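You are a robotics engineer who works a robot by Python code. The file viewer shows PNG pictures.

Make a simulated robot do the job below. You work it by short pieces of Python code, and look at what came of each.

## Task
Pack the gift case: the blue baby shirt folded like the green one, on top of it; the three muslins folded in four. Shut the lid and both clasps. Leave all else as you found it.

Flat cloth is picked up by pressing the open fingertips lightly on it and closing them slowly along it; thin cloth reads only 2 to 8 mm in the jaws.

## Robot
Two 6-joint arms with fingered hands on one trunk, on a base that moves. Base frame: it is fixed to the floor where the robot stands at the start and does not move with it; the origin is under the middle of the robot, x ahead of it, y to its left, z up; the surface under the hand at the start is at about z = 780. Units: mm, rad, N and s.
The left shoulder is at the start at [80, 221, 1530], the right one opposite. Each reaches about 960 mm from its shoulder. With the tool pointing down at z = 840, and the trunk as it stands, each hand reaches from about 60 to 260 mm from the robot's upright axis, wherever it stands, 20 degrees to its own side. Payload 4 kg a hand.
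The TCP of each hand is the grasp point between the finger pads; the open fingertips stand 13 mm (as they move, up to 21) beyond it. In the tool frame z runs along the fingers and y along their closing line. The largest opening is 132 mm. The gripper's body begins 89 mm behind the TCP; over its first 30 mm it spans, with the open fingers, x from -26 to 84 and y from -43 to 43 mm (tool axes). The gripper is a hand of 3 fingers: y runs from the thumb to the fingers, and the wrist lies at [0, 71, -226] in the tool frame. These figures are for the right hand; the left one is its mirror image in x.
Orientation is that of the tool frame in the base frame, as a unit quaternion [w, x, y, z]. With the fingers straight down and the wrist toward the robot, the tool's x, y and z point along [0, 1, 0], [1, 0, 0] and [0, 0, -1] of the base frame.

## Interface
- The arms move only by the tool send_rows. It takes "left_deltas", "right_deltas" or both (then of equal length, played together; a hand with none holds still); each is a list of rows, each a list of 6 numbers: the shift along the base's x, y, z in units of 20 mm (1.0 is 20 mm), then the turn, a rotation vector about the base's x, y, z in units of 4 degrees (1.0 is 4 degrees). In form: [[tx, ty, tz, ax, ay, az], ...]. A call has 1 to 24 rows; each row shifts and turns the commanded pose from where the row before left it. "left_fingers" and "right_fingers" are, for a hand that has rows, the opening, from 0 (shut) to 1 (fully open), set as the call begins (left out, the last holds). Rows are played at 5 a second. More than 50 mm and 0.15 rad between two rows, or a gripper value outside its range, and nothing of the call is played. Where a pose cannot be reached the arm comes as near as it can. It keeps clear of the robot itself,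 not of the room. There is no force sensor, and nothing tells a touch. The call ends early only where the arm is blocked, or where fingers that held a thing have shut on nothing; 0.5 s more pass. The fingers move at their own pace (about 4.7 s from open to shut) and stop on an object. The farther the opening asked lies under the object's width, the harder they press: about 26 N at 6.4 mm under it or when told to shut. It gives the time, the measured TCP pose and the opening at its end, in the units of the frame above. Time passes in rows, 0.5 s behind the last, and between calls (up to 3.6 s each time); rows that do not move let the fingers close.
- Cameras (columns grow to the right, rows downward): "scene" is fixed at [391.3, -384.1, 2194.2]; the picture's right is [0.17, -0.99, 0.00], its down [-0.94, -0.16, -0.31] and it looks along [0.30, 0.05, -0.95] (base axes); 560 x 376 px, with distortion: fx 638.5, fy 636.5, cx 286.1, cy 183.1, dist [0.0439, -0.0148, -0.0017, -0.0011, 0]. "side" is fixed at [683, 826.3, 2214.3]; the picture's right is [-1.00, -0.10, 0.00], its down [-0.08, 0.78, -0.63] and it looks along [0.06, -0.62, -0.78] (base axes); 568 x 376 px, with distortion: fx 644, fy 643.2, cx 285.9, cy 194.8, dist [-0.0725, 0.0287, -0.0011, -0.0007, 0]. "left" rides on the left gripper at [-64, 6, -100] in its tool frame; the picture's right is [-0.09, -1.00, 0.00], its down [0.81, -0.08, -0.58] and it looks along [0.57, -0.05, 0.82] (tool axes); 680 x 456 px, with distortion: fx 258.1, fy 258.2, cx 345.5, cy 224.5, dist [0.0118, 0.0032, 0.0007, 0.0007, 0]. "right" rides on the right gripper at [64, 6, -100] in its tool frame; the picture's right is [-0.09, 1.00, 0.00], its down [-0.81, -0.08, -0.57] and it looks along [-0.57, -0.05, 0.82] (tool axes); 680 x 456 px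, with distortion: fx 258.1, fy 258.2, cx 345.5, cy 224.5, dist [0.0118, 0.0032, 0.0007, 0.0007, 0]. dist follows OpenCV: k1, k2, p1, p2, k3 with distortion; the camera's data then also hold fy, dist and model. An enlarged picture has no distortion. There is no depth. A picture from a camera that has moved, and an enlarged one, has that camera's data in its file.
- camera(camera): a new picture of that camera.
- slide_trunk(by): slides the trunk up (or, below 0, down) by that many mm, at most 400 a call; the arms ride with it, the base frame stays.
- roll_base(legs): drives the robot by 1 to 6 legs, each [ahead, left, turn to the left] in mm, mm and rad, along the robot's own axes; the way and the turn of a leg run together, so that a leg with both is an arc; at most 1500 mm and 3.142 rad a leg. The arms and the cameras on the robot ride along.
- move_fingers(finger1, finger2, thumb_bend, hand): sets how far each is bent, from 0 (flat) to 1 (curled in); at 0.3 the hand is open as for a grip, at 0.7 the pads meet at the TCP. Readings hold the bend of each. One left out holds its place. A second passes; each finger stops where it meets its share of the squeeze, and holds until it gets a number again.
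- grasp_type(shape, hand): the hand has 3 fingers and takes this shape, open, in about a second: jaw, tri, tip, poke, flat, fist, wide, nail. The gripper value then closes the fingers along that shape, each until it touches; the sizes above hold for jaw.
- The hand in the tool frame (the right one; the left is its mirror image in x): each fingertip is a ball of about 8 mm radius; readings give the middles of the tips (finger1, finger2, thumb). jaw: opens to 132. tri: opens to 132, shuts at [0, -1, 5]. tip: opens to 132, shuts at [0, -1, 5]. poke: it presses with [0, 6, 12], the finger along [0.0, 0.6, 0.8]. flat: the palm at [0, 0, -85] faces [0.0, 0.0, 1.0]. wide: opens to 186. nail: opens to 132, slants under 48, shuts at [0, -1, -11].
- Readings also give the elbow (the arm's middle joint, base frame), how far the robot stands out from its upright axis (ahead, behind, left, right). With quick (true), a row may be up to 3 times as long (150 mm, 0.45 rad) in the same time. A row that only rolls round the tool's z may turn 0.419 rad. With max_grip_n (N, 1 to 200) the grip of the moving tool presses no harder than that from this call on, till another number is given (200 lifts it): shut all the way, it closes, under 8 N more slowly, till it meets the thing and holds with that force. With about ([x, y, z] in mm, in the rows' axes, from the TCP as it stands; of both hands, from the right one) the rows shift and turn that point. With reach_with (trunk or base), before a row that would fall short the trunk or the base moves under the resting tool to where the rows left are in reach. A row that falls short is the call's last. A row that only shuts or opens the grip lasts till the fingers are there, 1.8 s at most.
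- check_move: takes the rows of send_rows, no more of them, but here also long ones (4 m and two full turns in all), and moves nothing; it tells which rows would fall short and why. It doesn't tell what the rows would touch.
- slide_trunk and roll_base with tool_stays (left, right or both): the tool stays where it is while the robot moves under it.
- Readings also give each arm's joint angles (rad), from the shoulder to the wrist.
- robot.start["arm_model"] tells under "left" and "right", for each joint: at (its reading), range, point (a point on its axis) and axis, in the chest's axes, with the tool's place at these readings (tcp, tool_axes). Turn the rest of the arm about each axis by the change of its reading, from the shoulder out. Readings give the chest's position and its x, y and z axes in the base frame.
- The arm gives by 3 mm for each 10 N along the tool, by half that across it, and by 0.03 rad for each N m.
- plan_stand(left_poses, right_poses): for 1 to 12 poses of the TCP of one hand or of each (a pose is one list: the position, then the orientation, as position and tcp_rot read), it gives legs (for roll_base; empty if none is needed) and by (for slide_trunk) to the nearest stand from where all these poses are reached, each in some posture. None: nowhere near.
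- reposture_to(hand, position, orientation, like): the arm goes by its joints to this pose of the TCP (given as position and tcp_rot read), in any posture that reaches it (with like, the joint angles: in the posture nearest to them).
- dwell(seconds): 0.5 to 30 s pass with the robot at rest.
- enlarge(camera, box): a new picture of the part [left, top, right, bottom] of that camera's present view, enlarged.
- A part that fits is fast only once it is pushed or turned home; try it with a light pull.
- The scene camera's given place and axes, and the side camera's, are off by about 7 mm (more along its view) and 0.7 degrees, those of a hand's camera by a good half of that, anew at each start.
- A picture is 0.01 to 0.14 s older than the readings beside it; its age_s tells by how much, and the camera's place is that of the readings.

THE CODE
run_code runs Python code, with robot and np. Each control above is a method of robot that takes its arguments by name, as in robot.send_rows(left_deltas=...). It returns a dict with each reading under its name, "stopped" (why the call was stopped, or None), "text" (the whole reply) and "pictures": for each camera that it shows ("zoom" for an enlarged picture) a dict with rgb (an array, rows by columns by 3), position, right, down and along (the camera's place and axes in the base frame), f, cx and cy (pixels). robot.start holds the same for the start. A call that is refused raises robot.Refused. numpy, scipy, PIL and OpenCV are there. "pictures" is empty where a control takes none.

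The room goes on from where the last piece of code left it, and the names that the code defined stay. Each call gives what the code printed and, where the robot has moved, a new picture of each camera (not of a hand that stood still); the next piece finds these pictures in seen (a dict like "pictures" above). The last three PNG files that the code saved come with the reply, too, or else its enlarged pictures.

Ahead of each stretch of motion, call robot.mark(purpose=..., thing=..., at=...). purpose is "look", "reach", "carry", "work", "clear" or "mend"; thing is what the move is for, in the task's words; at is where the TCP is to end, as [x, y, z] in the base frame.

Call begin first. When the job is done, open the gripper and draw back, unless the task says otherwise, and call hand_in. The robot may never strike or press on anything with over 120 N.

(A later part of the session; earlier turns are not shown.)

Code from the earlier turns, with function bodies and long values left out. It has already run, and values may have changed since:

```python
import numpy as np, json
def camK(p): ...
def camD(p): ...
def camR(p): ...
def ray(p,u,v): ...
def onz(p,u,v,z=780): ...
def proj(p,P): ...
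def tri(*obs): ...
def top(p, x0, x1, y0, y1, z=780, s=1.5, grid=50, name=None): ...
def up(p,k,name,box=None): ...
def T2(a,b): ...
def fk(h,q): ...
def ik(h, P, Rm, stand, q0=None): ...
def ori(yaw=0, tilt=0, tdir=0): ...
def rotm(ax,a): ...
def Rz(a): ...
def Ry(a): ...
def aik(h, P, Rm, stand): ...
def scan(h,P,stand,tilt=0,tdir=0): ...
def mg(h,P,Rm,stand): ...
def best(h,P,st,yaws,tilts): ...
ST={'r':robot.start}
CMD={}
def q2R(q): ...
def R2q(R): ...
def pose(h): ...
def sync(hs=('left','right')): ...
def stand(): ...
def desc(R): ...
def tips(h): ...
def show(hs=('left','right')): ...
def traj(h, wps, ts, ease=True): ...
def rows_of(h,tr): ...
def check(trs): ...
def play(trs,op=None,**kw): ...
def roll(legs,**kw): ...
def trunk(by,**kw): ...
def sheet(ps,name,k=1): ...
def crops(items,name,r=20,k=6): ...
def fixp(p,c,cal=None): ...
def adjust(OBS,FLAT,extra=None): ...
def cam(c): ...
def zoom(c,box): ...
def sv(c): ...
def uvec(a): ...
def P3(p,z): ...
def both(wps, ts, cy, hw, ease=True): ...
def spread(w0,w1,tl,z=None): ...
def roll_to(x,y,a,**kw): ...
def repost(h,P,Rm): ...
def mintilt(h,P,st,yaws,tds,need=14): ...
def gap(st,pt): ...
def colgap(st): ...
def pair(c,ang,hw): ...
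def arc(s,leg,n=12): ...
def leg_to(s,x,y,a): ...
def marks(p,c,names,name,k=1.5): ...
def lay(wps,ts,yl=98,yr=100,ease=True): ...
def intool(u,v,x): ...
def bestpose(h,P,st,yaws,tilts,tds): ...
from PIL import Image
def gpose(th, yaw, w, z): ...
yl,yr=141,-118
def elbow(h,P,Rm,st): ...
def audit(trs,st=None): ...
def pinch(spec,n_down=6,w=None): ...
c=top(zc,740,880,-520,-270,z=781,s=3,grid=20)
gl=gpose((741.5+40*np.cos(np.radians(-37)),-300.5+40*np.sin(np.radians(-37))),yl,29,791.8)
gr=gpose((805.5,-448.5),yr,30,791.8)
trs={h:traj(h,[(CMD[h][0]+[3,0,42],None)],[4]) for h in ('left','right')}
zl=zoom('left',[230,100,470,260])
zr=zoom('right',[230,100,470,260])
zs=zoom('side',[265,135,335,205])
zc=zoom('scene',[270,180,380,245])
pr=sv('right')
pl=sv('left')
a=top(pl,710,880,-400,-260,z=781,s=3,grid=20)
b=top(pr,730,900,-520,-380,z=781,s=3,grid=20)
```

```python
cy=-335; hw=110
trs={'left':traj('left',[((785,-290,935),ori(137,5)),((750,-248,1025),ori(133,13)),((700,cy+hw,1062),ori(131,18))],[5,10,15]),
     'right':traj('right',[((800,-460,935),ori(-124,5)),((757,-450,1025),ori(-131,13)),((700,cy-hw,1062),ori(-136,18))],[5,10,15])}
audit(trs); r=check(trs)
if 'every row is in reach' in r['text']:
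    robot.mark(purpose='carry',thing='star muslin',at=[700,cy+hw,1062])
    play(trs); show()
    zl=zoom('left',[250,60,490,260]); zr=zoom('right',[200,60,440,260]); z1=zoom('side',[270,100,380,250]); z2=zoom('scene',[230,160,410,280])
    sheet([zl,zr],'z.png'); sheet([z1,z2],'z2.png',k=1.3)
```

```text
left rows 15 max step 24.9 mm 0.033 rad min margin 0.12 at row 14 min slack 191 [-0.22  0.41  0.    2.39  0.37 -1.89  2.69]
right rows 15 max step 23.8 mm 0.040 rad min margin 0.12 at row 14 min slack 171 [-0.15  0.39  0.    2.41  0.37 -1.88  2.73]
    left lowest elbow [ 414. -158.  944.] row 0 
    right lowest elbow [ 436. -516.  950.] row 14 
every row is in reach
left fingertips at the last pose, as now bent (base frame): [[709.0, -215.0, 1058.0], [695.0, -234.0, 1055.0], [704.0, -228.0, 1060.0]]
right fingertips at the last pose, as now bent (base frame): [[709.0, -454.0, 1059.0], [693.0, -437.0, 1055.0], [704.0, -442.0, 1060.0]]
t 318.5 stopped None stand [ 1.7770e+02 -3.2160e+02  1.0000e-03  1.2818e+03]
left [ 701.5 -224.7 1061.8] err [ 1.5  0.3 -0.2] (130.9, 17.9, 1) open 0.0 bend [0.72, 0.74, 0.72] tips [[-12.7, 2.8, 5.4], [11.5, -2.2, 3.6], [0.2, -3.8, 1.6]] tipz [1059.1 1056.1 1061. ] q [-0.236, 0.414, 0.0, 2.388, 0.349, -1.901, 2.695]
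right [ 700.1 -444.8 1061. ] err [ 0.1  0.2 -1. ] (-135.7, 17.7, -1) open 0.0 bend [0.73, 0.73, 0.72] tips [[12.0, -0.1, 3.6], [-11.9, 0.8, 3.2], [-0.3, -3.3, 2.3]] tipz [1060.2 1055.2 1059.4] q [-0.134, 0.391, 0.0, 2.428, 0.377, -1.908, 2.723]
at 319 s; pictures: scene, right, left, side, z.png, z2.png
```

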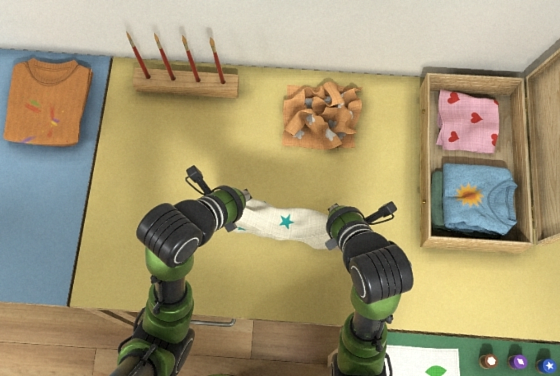

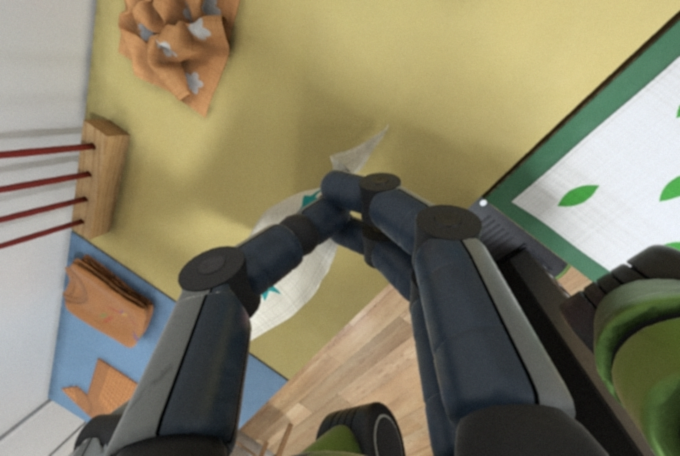

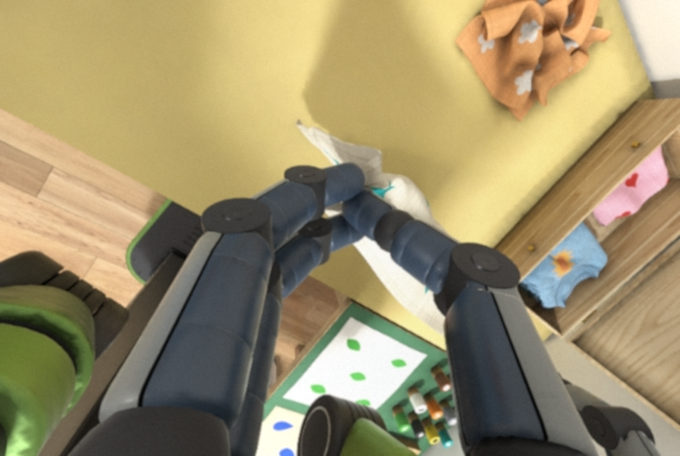

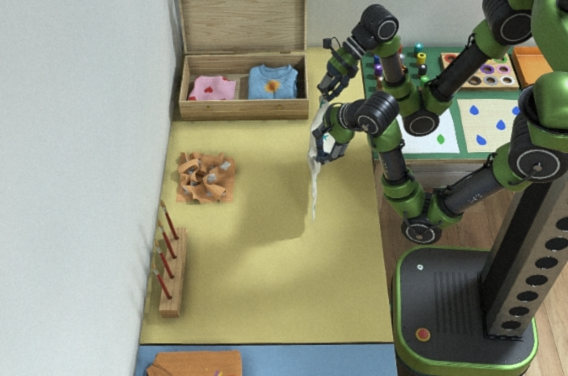

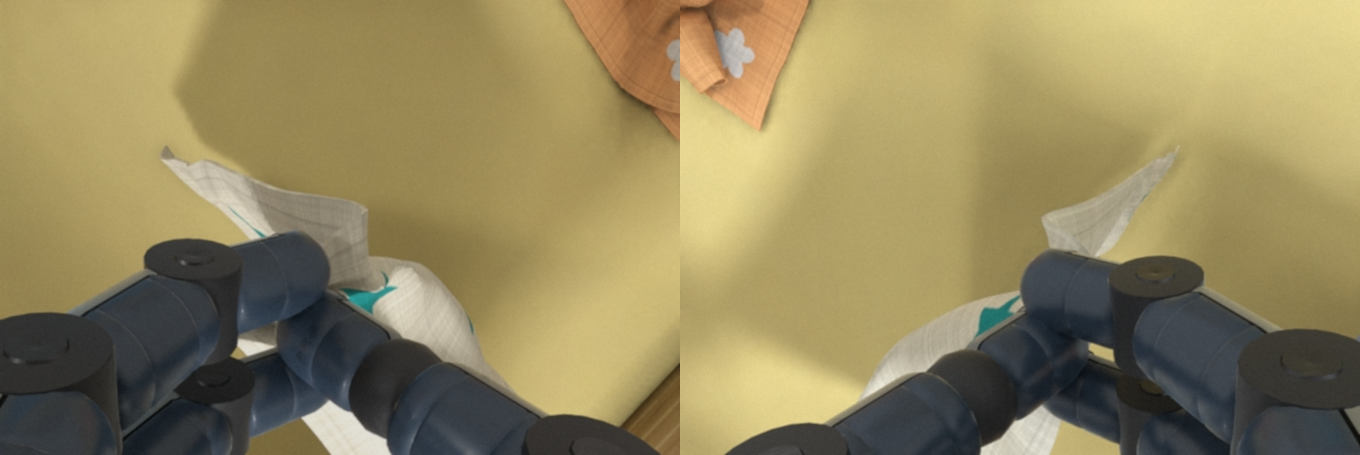

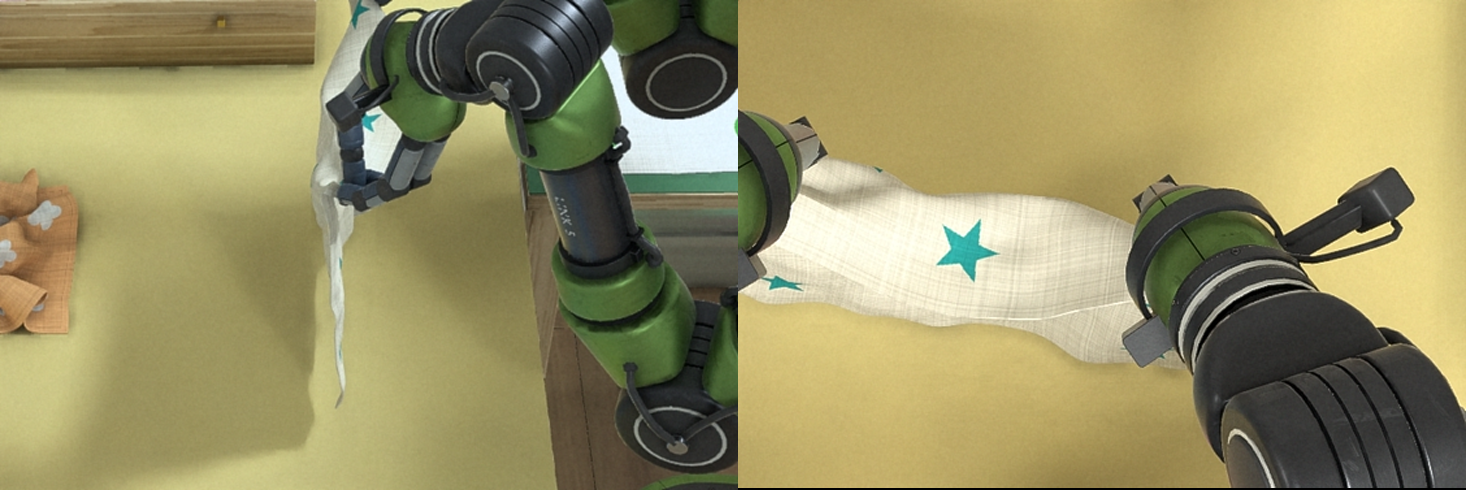

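```python
P,e=tri((zl,164,150),(z1,337/1.3,408/1.3)); print(P,e)
print(onz(zr,498,148,P[2]), onz(zl,164,150,P[2]))
pl=sv('left'); pr=sv('right')
for u in (850,900,950,1000,1050,1100): print(onz(z2,(u-738)/1.3,{850:300,900:315,950:320,1000:318,1050:316,1100:305}[u]/1.3,1045).round(0),end=' ')
```

```text
[ 709.7 -193.9  813.9] [1.6, 1.6]
[ 718.13785908 -467.00861547  813.9       ] [ 711.37579125 -193.86011437  813.9       ]
[ 663. -287. 1045.] [ 660. -310. 1045.] [ 661. -333. 1045.] [ 666. -355. 1045.] [ 671. -378. 1045.] [ 680. -399. 1045.]
at 319 s; pictures: none, as the robot has not moved
```

```python
def both2(wps,ts,cy,hw,yl,yr,ease=True):
    return {h:traj(h,[((x,cy+s*hw,z),ori(yw,tl)) for x,z,tl in wps],ts,ease) for h,s,yw in (('left',1,yl),('right',-1,yr))}
hw=114
trs=both2([(712,1034,15),(742,1006,10),(780,985,5),(855,912,0)],[3,6,9,15],cy,hw,131,-136); audit(trs); r=check(trs)
if 'every row is in reach' in r['text']:
    robot.mark(purpose='work',thing='star muslin',at=[855,cy+hw,912])
    play(trs); show()
    z1=zoom('side',[220,110,380,250]); z2=zoom('scene',[200,130,400,270]); sheet([z1,z2],'z2.png',k=1.3)
    top(z2,680,930,-520,-150,z=781,s=2.5,grid=20,name='t.png')
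```

```text
left rows 15 max step 20.4 mm 0.031 rad min margin 0.13 at row 0 min slack 148 [-0.21  0.4   0.    2.38  0.37 -1.88  2.69]
right rows 15 max step 20.4 mm 0.031 rad min margin 0.13 at row 0 min slack 155 [-0.14  0.38  0.    2.41  0.37 -1.88  2.72]
    left lowest elbow [ 430. -134.  948.] row 2 
    right lowest elbow [ 427. -520.  946.] row 2 
every row is in reach
left fingertips at the last pose, as now bent (base frame): [[863.0, -211.0, 905.0], [848.0, -230.0, 907.0], [858.0, -224.0, 909.0]]
right fingertips at the last pose, as now bent (base frame): [[864.0, -458.0, 907.0], [847.0, -440.0, 907.0], [858.0, -446.0, 909.0]]
t 324.5 stopped None stand [ 1.7770e+02 -3.2160e+02  1.0000e-03  1.2818e+03]
left [ 855.6 -220.8  911.2] err [ 0.6  0.2 -0.8] (130.9, 0.1, 110) open 0.0 bend [0.72, 0.74, 0.72] tips [[-12.7, 2.8, 5.4], [11.5, -2.2, 3.6], [0.2, -3.8, 1.6]] tipz [905.8 907.6 909.6] q [-0.134, 0.592, 0.0, 1.531, 0.442, -1.562, 2.536]
right [ 855.3 -448.7  911.4] err [ 0.3  0.3 -0.6] (-135.6, 0.4, -94) open 0.0 bend [0.73, 0.73, 0.72] tips [[12.0, -0.1, 3.6], [-11.9, 0.8, 3.2], [-0.3, -3.3, 2.3]] tipz [907.8 908.2 909.1] q [-0.07, 0.569, 0.0, 1.574, 0.421, -1.571, 2.569]
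at 325 s; pictures: scene, right, left, side, z2.png, t.png
```

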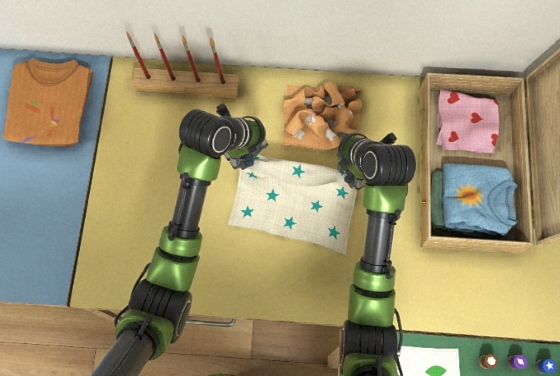

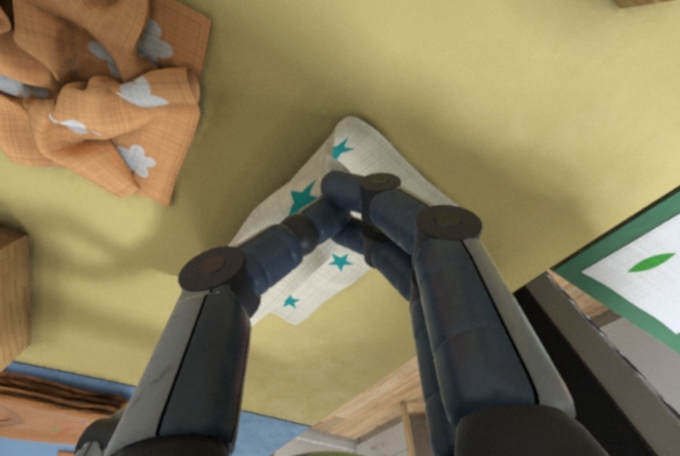

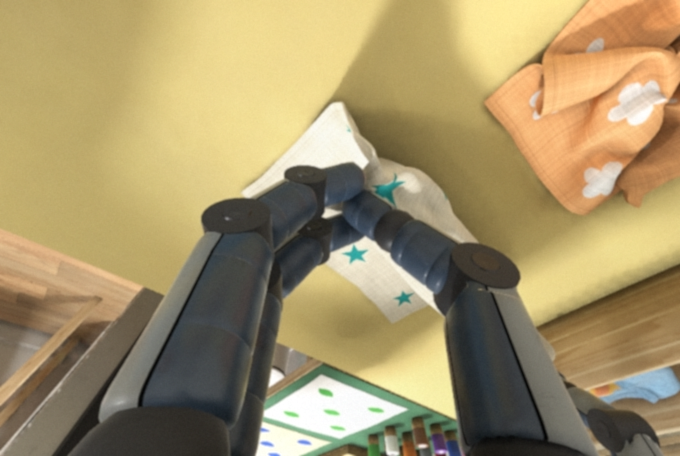

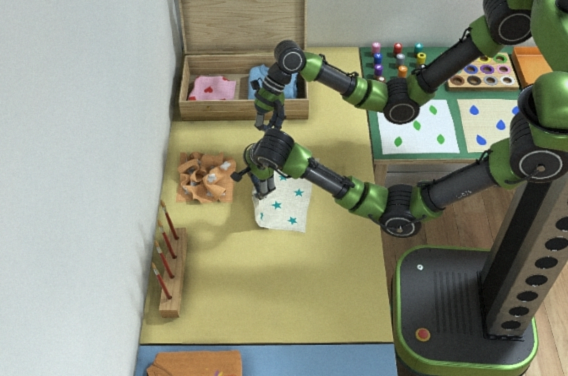

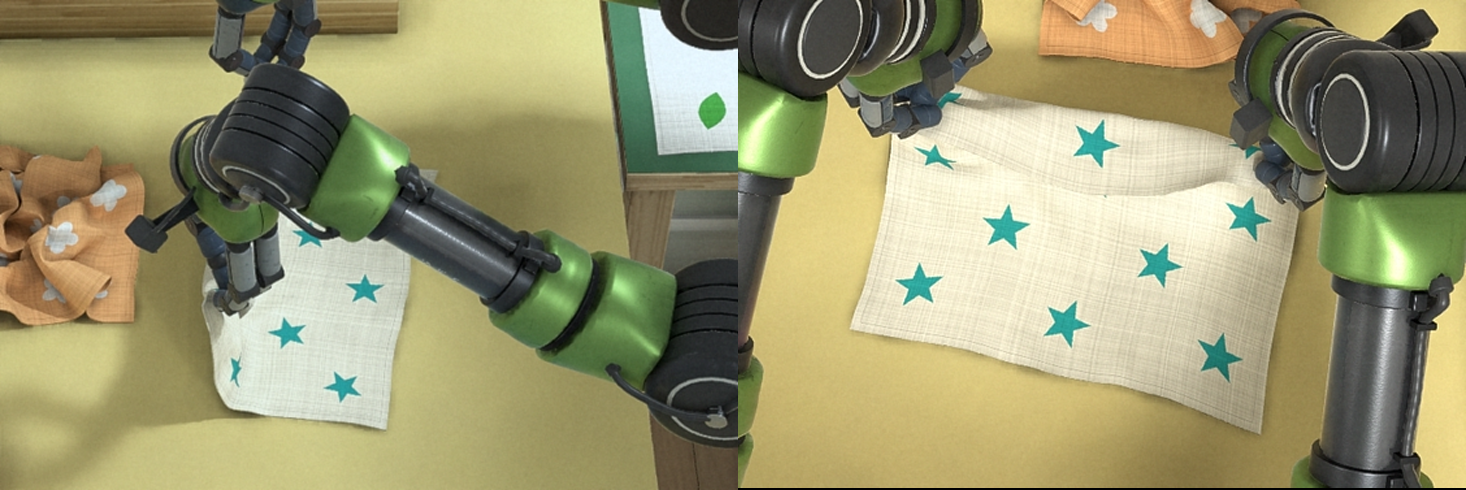

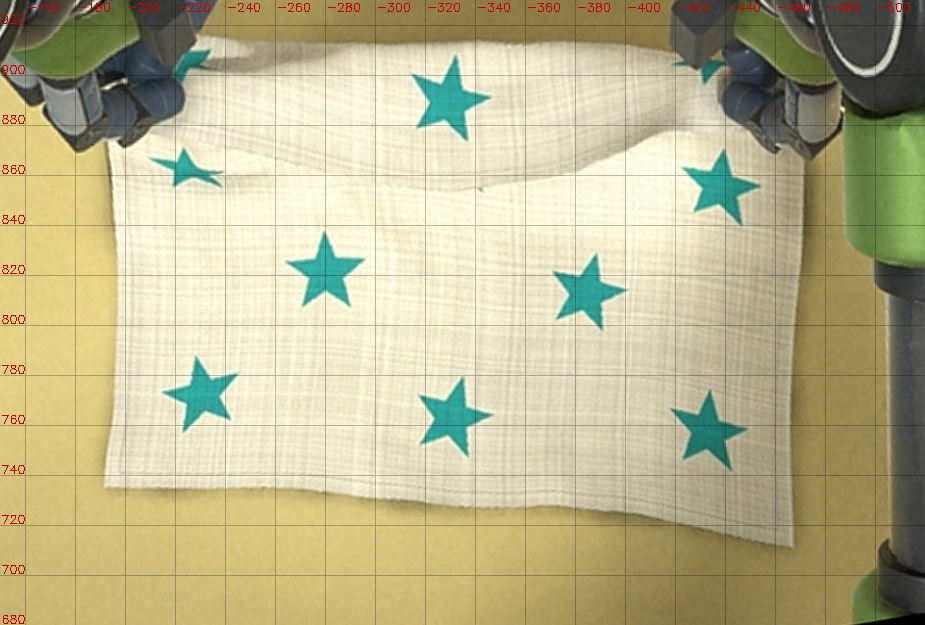

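```python
eL=np.array([755,-214.5,806]); eR=np.array([731,-446.5,806])
trs={'left':traj('left',[((820,-219,893),None),((780,-216,848),None),(eL,ori(130))],[3,7,11]),
     'right':traj('right',[((806,-448,896),None),((760,-447,852),None),(eR,ori(-139))],[3,7,11])}
audit(trs); r=check(trs)
if 'every row is in reach' in r['text']:
    robot.mark(purpose='work',thing='star muslin',at=[float(v) for v in eL])
    play(trs); show()
    z1=zoom('side',[230,130,370,260]); z2=zoom('scene',[200,140,380,270])
    a=top(z2,670,900,-510,-150,z=783,s=2.3,grid=20); b=top(z1,670,900,-510,-150,z=783,s=2.3,grid=20); Image.fromarray(np.concatenate([a,b],1)).save('t.png')
```

```text
left rows 11 max step 17.4 mm 0.005 rad min margin 0.44 at row 2 min slack 154 [-0.13  0.49  0.    1.63  0.44 -1.57  2.54]
right rows 11 max step 19.5 mm 0.014 rad min margin 0.40 at row 10 min slack 164 [-0.12  0.16  0.    1.86  0.38 -1.42  2.6 ]
    left lowest elbow [ 385. -117.  927.] row 10 
    right lowest elbow [ 355. -531.  918.] row 10 
every row is in reach
left fingertips at the last pose, as now bent (base frame): [[763.0, -205.0, 799.0], [748.0, -224.0, 801.0], [758.0, -218.0, 803.0]]
right fingertips at the last pose, as now bent (base frame): [[739.0, -456.0, 801.0], [723.0, -438.0, 801.0], [734.0, -444.0, 803.0]]
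t 327.4 stopped None stand [ 1.7770e+02 -3.2160e+02  1.0000e-03  1.2818e+03]
left [ 755.8 -214.2  805.5] err [ 0.8  0.3 -0.5] (130.1, 0.2, 65) open 0.0 bend [0.72, 0.74, 0.72] tips [[-12.7, 2.8, 5.4], [11.5, -2.2, 3.6], [0.2, -3.8, 1.6]] tipz [800.1 801.9 803.9] q [-0.148, 0.241, 0.0, 1.752, 0.443, -1.447, 2.484]
right [ 731.  -446.7  805.2] err [ 0.  -0.2 -0.8] (-138.8, 0.5, -141) open 0.0 bend [0.73, 0.73, 0.72] tips [[12.0, -0.1, 3.6], [-11.9, 0.8, 3.2], [-0.3, -3.3, 2.3]] tipz [801.6 802.  802.9] q [-0.103, 0.152, 0.0, 1.873, 0.377, -1.438, 2.595]
at 327 s; pictures: scene, right, left, side, t.png
```

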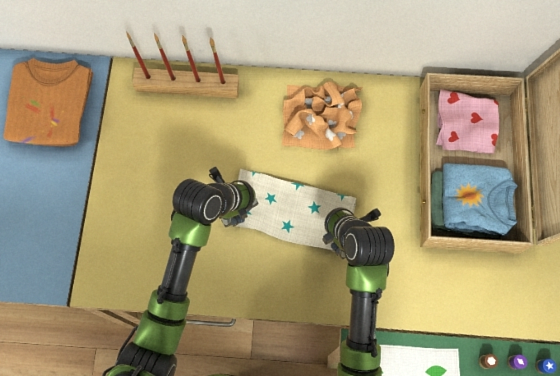

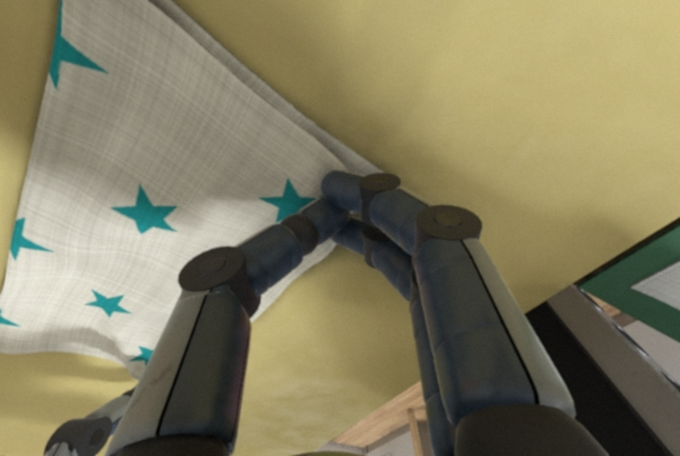

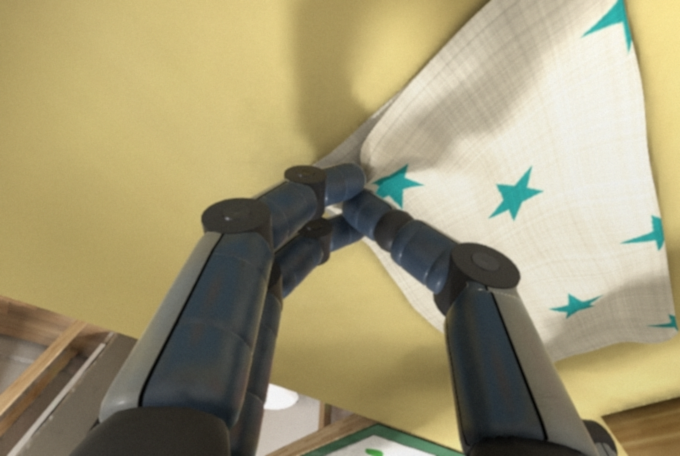

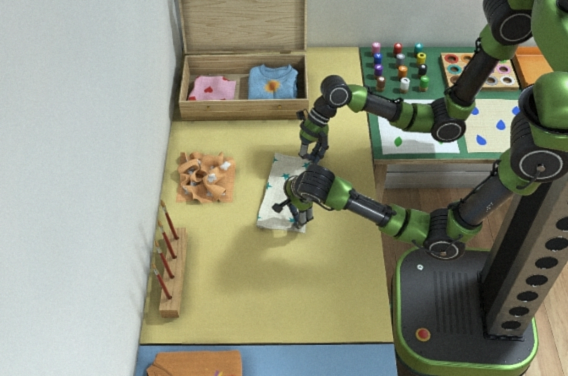

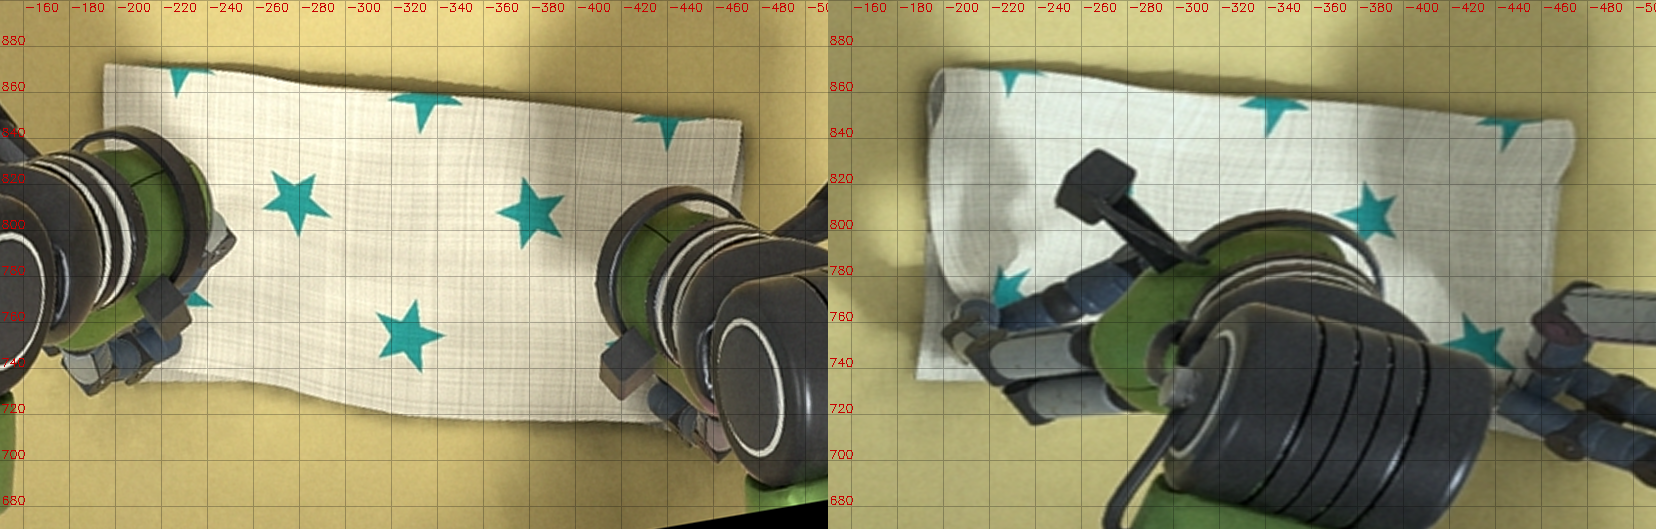

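```python
robot.mark(purpose='clear',thing='star muslin',at=[753,-212,850])
trs={'left':traj('left',[((754,-213,801.5),None)],[1]),'right':traj('right',[((731,-448,801.5),None)],[1])}; play(trs)
trs={'left':traj('left',[((752,-211,802),None),((752,-211,845),None)],[5,9],ease=False),'right':traj('right',[((729,-450,802),None),((729,-450,845),None)],[5,9],ease=False)}
play(trs,op={'left':28,'right':28})
Rc=ori(-95)
trs={'left':traj('left',[((765,-170,880),None),((810,-70,905),ori(135))],[4,10]),'right':traj('right',[((745,-420,858),ori(-126)),((792,-331,850),Rc)],[4,10])}
audit(trs); r=check(trs)
if 'every row is in reach' in r['text']:
    robot.mark(purpose='reach',thing='star muslin',at=[792,-331,850])
    play(trs,op={'right':46}); show()
    z1=zoom('side',[230,130,370,260]); z2=zoom('scene',[200,140,380,270]); pr=cam('right')
    a=top(z2,670,900,-510,-150,z=783,s=2.3,grid=20); b=top(z1,670,900,-510,-150,z=783,s=2.3,grid=20); Image.fromarray(np.concatenate([a,b],1)).save('t.png')
    top(pr,670,900,-510,-150,z=783,s=2.3,grid=20,name='t2.png')
```

```text
left rows 10 max step 23.8 mm 0.016 rad min margin 0.31 at row 8 min slack 191 [ 0.14  0.46  0.    1.73  0.55 -1.7   2.42]
right rows 10 max step 22.5 mm 0.100 rad min margin 0.34 at row 9 min slack 138 [-0.26  0.51  0.    1.47  0.66 -1.67  2.09]
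    left lowest elbow [ 397. -116.  932.] row 0 
    right lowest elbow [ 371. -529.  923.] row 0 
every row is in reach
left fingertips at the last pose, as now bent (base frame): [[804.0, -46.0, 899.0], [787.0, -64.0, 899.0], [827.0, -86.0, 900.0]]
right fingertips at the last pose, as now bent (base frame): [[802.0, -354.0, 844.0], [778.0, -352.0, 844.0], [794.0, -308.0, 845.0]]
t 334.4 stopped None stand [ 1.7770e+02 -3.2160e+02  1.0000e-03  1.2818e+03]
left [810.7 -70.1 903. ] err [ 0.7 -0.1 -2. ] (135.0, 0.1, 23) open 28.2 bend [0.61, 0.62, 0.62] tips [[-11.5, 22.2, 5.4], [12.9, 21.3, 5.4], [0.5, -23.0, 4.1]] tipz [897.6 897.6 898.9] q [0.143, 0.468, 0.0, 1.719, 0.546, -1.696, 2.416]
right [ 792.5 -330.6  848. ] err [ 0.5  0.4 -2. ] (-95.0, 0.3, -156) open 44.8 bend [0.56, 0.56, 0.57] tips [[12.1, 30.8, 5.9], [-12.1, 31.3, 5.0], [0.0, -30.9, 5.6]] tipz [842.1 843.1 842.3] q [-0.25, 0.499, 0.0, 1.492, 0.654, -1.688, 2.096]
at 334 s; pictures: scene, right, left, side, t.png, t2.png
```

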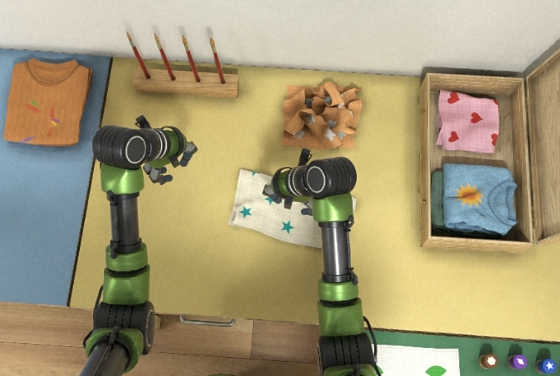

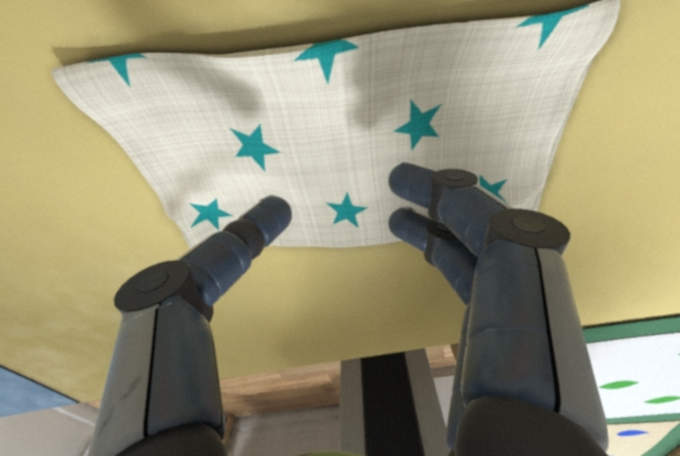

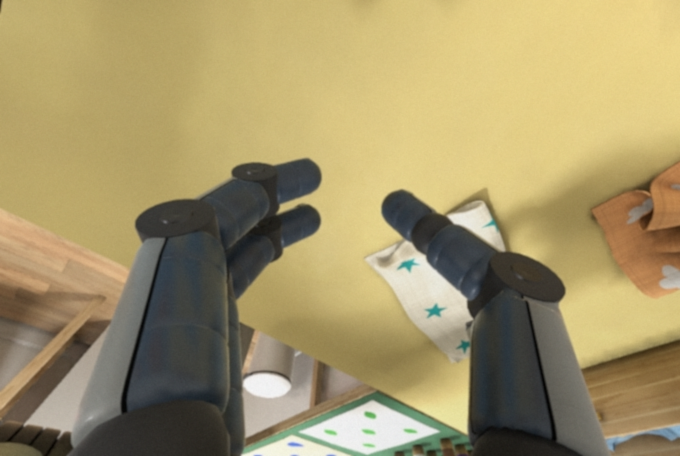

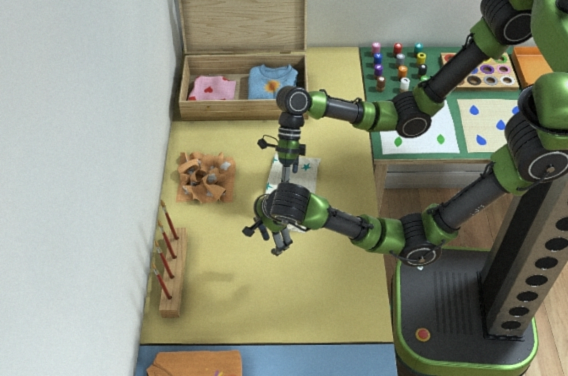

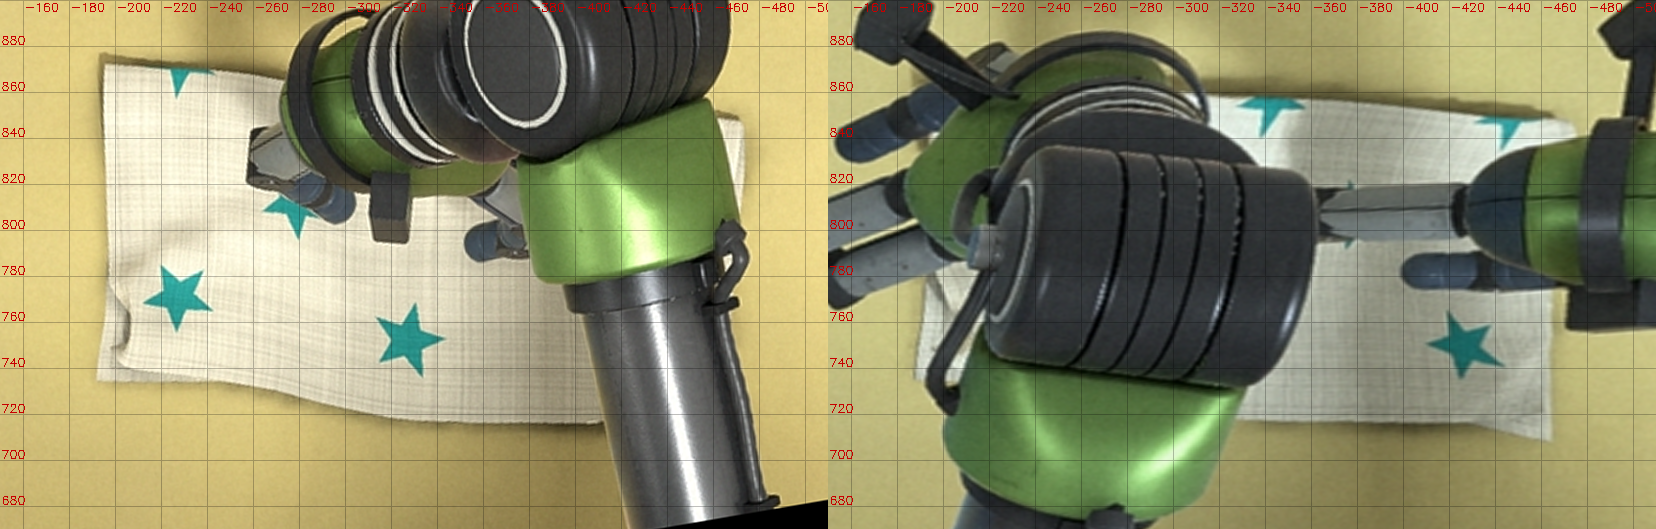

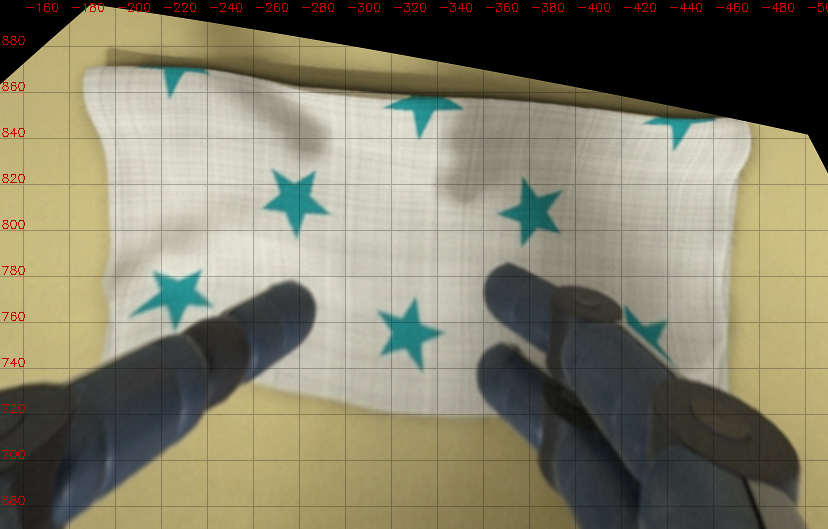

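```python
Rc=ori(-93); g=np.array([790,-331,793.3])
pinch({'right':(g,Rc,np.zeros(3))},n_down=5,w=None)
robot.mark(purpose='work',thing='star muslin',at=[795,-345,975])
trs={'right':traj('right',[((790,-331,900),None),((795,-345,975),ori(-100,4,0))],[9,14])}; audit(trs); play(trs); show(['right'])
zl=zoom('left',[400,150,660,380]); z2=zoom('scene',[240,140,380,250]); z1=zoom('side',[250,120,340,210]); sheet([zl,z2,z1],'z.png')
```

```text
right rows 5 max step 24.5 mm 0.022 rad min margin 0.36 at row 0 min slack 115 [-0.26  0.49  0.    1.44  0.66 -1.64  2.06]
    right lowest elbow [ 458. -489.  966.] row 4 
t 335.9 stopped None stand [ 1.7770e+02 -3.2160e+02  1.0000e-03  1.2819e+03]
right [ 790.6 -330.2  795.5] err [0.6 0.8 2.2] (-93.0, 0.2, -1) open 45.8 bend [0.56, 0.56, 0.56] tips [[12.4, 30.9, 4.9], [-12.1, 31.3, 5.0], [0.4, -32.0, 4.1]] tipz [790.6 790.4 791.4] q [-0.25, 0.463, 0.0, 1.391, 0.658, -1.593, 1.981]
t 341.1 stopped None stand [ 1.7770e+02 -3.2160e+02  1.0000e-03  1.2818e+03]
right [ 791.3 -330.5  794.6] err [1.3 0.5 1.3] (-93.1, 0.2, -2) open 2.6 bend [0.72, 0.72, 0.67] tips [[12.4, 2.2, 2.8], [-11.7, 2.9, 4.0], [-0.4, -12.2, 2.9]] tipz [791.8 790.6 791.7] q [-0.25, 0.463, 0.0, 1.389, 0.658, -1.592, 1.979]
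right rows 14 max step 17.6 mm 0.030 rad min margin 0.16 at row 13 min slack 117 [-0.24  0.61  0.    1.7   0.64 -1.85  2.29]
    right lowest elbow [ 459. -489.  967.] row 0 
t 344.4 stopped None stand [ 1.7770e+02 -3.2160e+02  1.0000e-03  1.2818e+03]
right [ 795.2 -344.6  973.6] err [ 0.2  0.4 -1.4] (-99.8, 3.9, -7) open 2.2 bend [0.73, 0.72, 0.67] tips [[12.4, 2.2, 2.8], [-11.7, 2.9, 4.0], [-0.7, -11.8, 2.6]] tipz [971.6 968.8 971. ] q [-0.237, 0.6, 0.0, 1.724, 0.639, -1.871, 2.297]
at 345 s; pictures: scene, right, side, z.png
```

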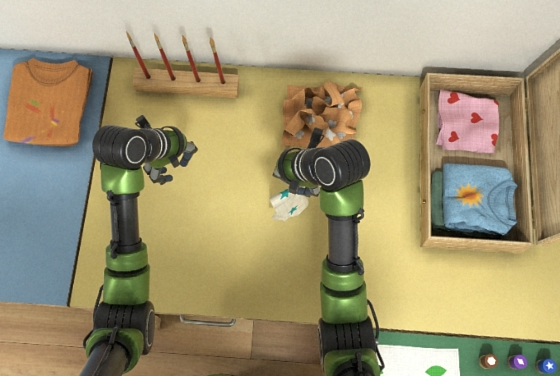

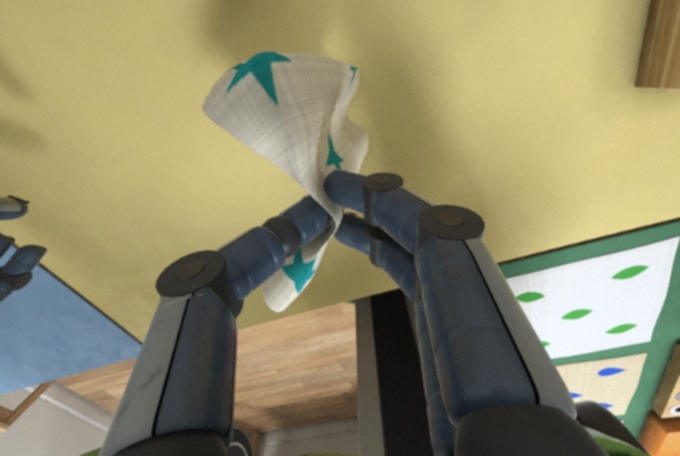

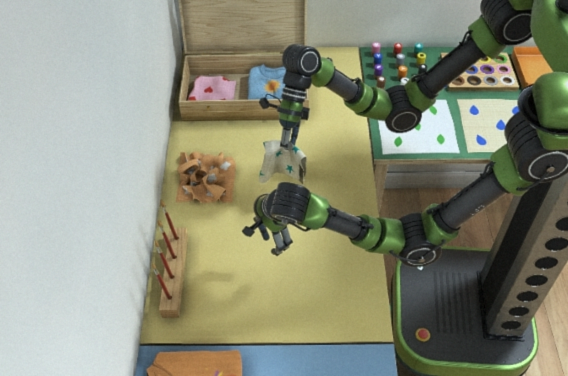

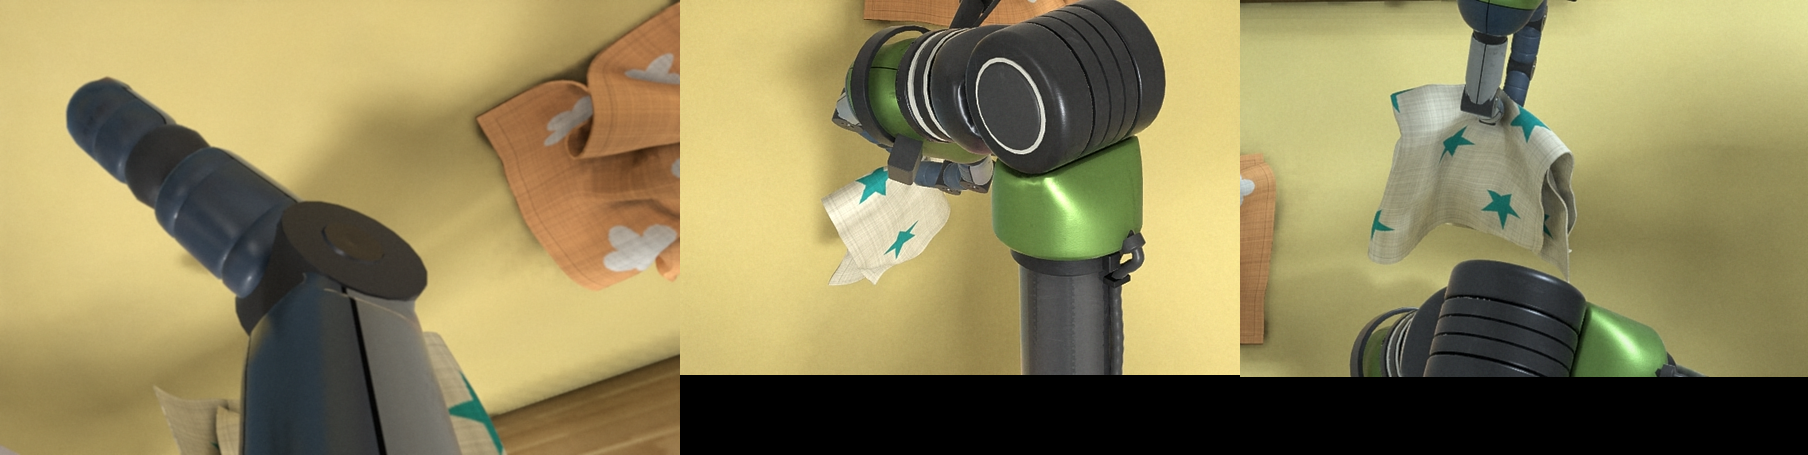

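```python
zo=zoom('scene',[270,70,380,160]); zo2=zoom('side',[165,140,250,215]); pl=cam('left')
a=top(zo,920,1160,-490,-250,z=781,s=2.4,grid=20); b=top(zo2,920,1160,-490,-250,z=781,s=2.4,grid=20); Image.fromarray(np.concatenate([a,b],1)).save('t.png')
tr=traj('right',[((835,-480,1025),ori(-132,20,0)),((885,-640,1025),ori(-162,36,3)),((905,-720,995),ori(-175,42,5))],[6,12,17])
tl=traj('left',[((830,-100,915),None),((945,-270,915),ori(138,6,-15))],[6,17])
trs={'left':tl,'right':tr}; audit(trs); r=check(trs)
S=stand()[:3]+(1135,)
print(mg('left',*tl[-1],S),elbow('left',*tl[-1],S),mg('right',*tr[-1],S),elbow('right',*tr[-1],S))
for p,t in (((948,-720,938),30),((992,-716,914),26),((1090,-708,830),31)): print(p,mg('right',np.array(p,float),ori(-175,t,5),S),elbow('right',np.array(p,float),ori(-175,t,5),S).round(0))
```

```text
left rows 17 max step 27.2 mm 0.011 rad min margin 0.31 at row 1 min slack 81 [ 0.15  0.48  0.    1.7   0.55 -1.7   2.42]
right rows 17 max step 32.4 mm 0.110 rad min margin 0.17 at row 0 min slack 200 [-0.22  0.6   0.    1.74  0.63 -1.83  2.32]
    left lowest elbow [462. -68. 967.] row 0 
    right lowest elbow [ 425. -615.  952.] row 16 
every row is in reach
left fingertips at the last pose, as now bent (base frame): [[938.0, -247.0, 907.0], [923.0, -266.0, 906.0], [963.0, -286.0, 912.0]]
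right fingertips at the last pose, as now bent (base frame): [[907.0, -732.0, 990.0], [904.0, -708.0, 989.0], [916.0, -719.0, 1000.0]]
 0.31/  98 [ 582.16801783 -161.91874747  952.36403216]  0.17/ 236 [ 492.85198457 -645.27911484  858.61381423]
(948, -720, 938)  0.20/ 169 [ 522. -641.  884.]
(992, -716, 914)  0.22/ 117 [ 548. -637.  913.]
(1090, -708, 830)  0.51/  25 [ 583. -632.  965.]
at 346 s; pictures: scene, side, t.png
```

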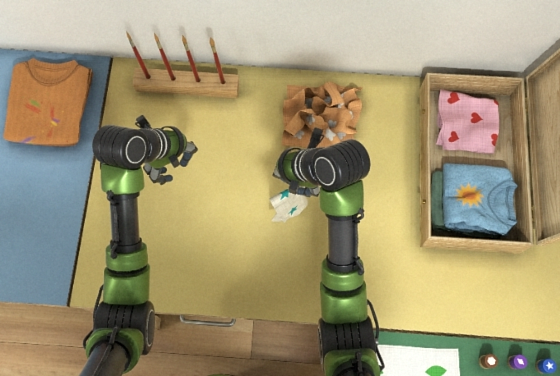

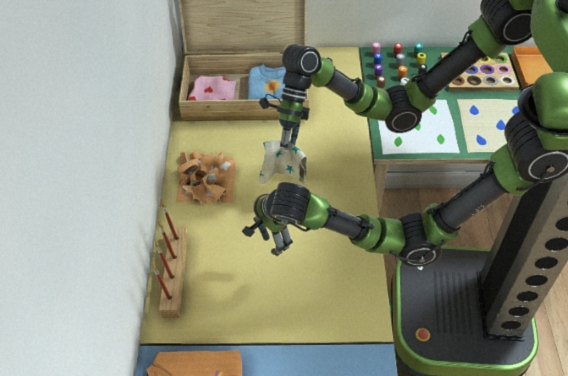

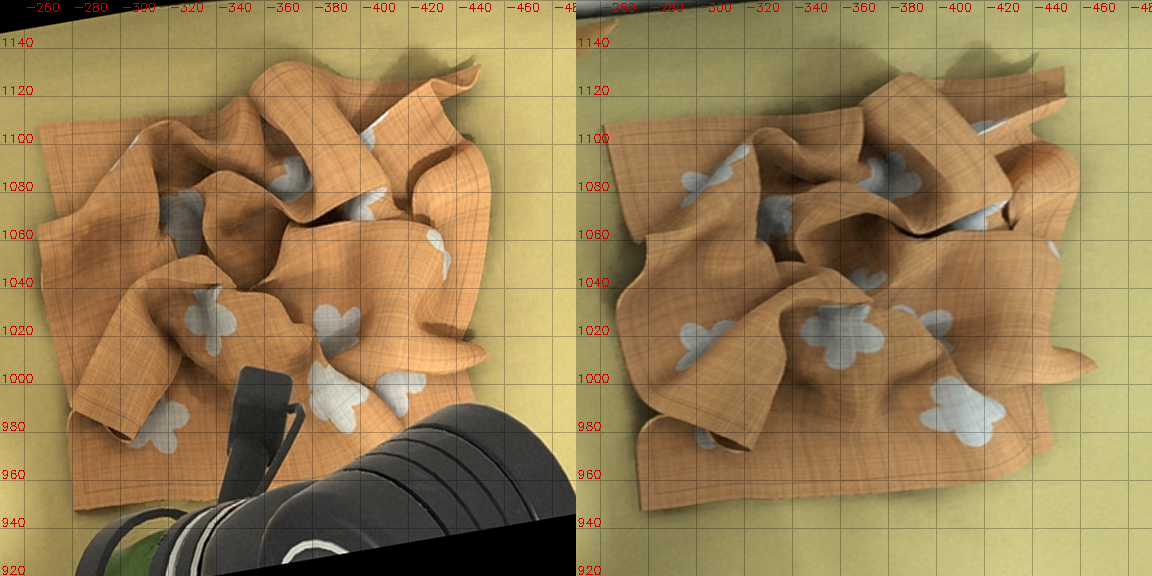

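```python
robot.mark(purpose='carry',thing='star muslin',at=[905,-720,995])
play(trs); show()
zc=zoom('scene',[410,90,560,240]); zs=zoom('side',[200,10,330,120]); sheet([zc,zs],'z.png',k=1.4)
```

```text
t 350.5 stopped None stand [ 1.7770e+02 -3.2160e+02  1.0000e-03  1.2818e+03]
left [ 945.7 -270.6  913.4] err [ 0.7 -0.6 -1.6] (137.7, 5.6, -14) open 28.2 bend [0.61, 0.62, 0.62] tips [[-11.5, 22.2, 5.4], [12.9, 21.3, 5.4], [0.5, -23.0, 4.1]] tipz [906.6 905.6 911.3] q [-0.201, 0.778, 0.0, 1.175, 0.361, -1.25, 2.594]
right [ 905.  -719.3  994.2] err [ 0.   0.7 -0.8] (-175.0, 41.8, 5) open 2.2 bend [0.73, 0.72, 0.67] tips [[12.5, 0.7, 4.9], [-12.4, 2.2, 3.6], [-0.1, -11.8, 2.0]] tipz [ 990.1  990.  1000.6] q [0.429, 0.396, 0.0, 1.792, 0.667, -0.897, 2.602]
at 351 s; pictures: scene, right, left, side, z.png
```

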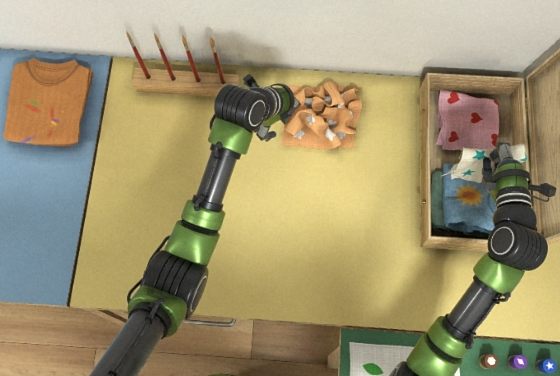

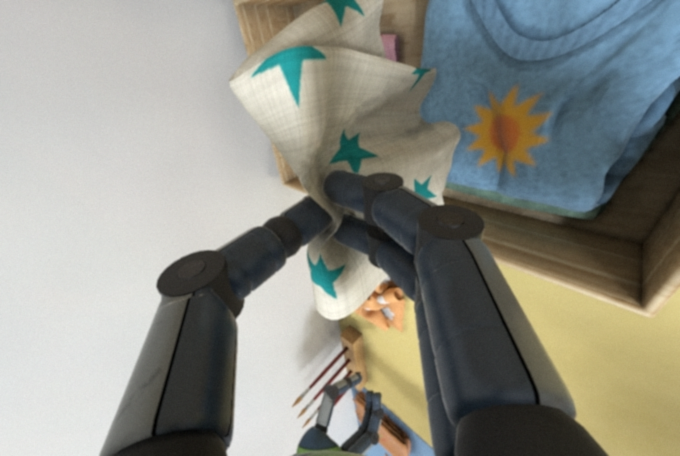

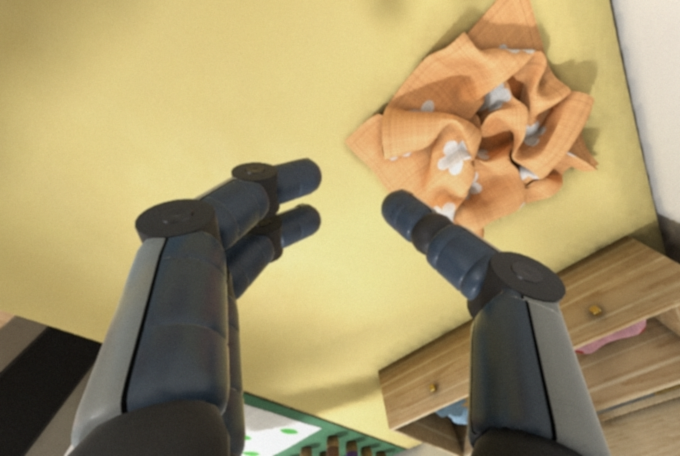

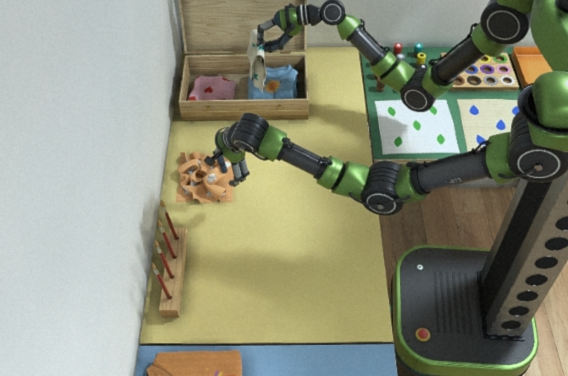

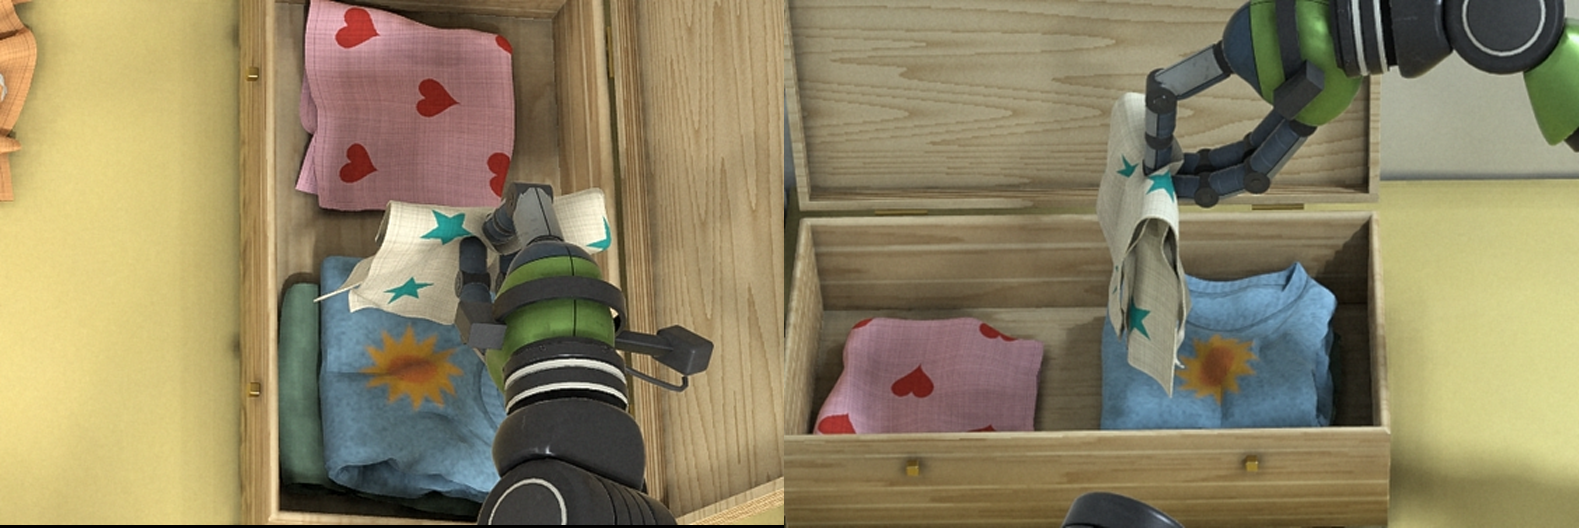

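```python
t1=traj('right',[((922,-720,955),ori(-175,36,5)),((952,-718,932),ori(-175,31,5)),((1002,-714,908),ori(-175,27,5))],[3,6,11]); audit({'right':t1}); r=check({'right':t1})
if 'every row is in reach' in r['text']:
    robot.mark(purpose='carry',thing='star muslin',at=[1090,-708,830])
    play({'right':t1}); show(['right'])
    zc=zoom('scene',[410,70,560,220]); zs=zoom('side',[180,25,300,115]); sheet([zc,zs],'z.png',k=1.4)
```

```text
right rows 11 max step 16.8 mm 0.038 rad min margin 0.39 at row 5 min slack 80 [ 0.36  0.54  0.    1.46  0.56 -0.87  2.61]
    right lowest elbow [ 427. -615.  953.] row 0 
every row is in reach
right fingertips at the last pose, as now bent (base frame): [[1004.0, -726.0, 903.0], [1001.0, -702.0, 903.0], [1014.0, -713.0, 911.0]]
t 353.2 stopped None stand [ 1.7770e+02 -3.2160e+02  1.0000e-03  1.2818e+03]
right [1002.1 -713.4  907.5] err [ 0.1  0.6 -0.5] (-174.8, 26.9, 5) open 2.2 bend [0.73, 0.72, 0.67] tips [[12.5, 0.7, 4.9], [-12.4, 2.2, 3.6], [0.3, -11.3, 2.7]] tipz [902.8 903.3 910.2] q [0.325, 0.681, 0.0, 1.192, 0.532, -0.808, 2.585]
at 353 s; pictures: scene, right, side, z.png
```

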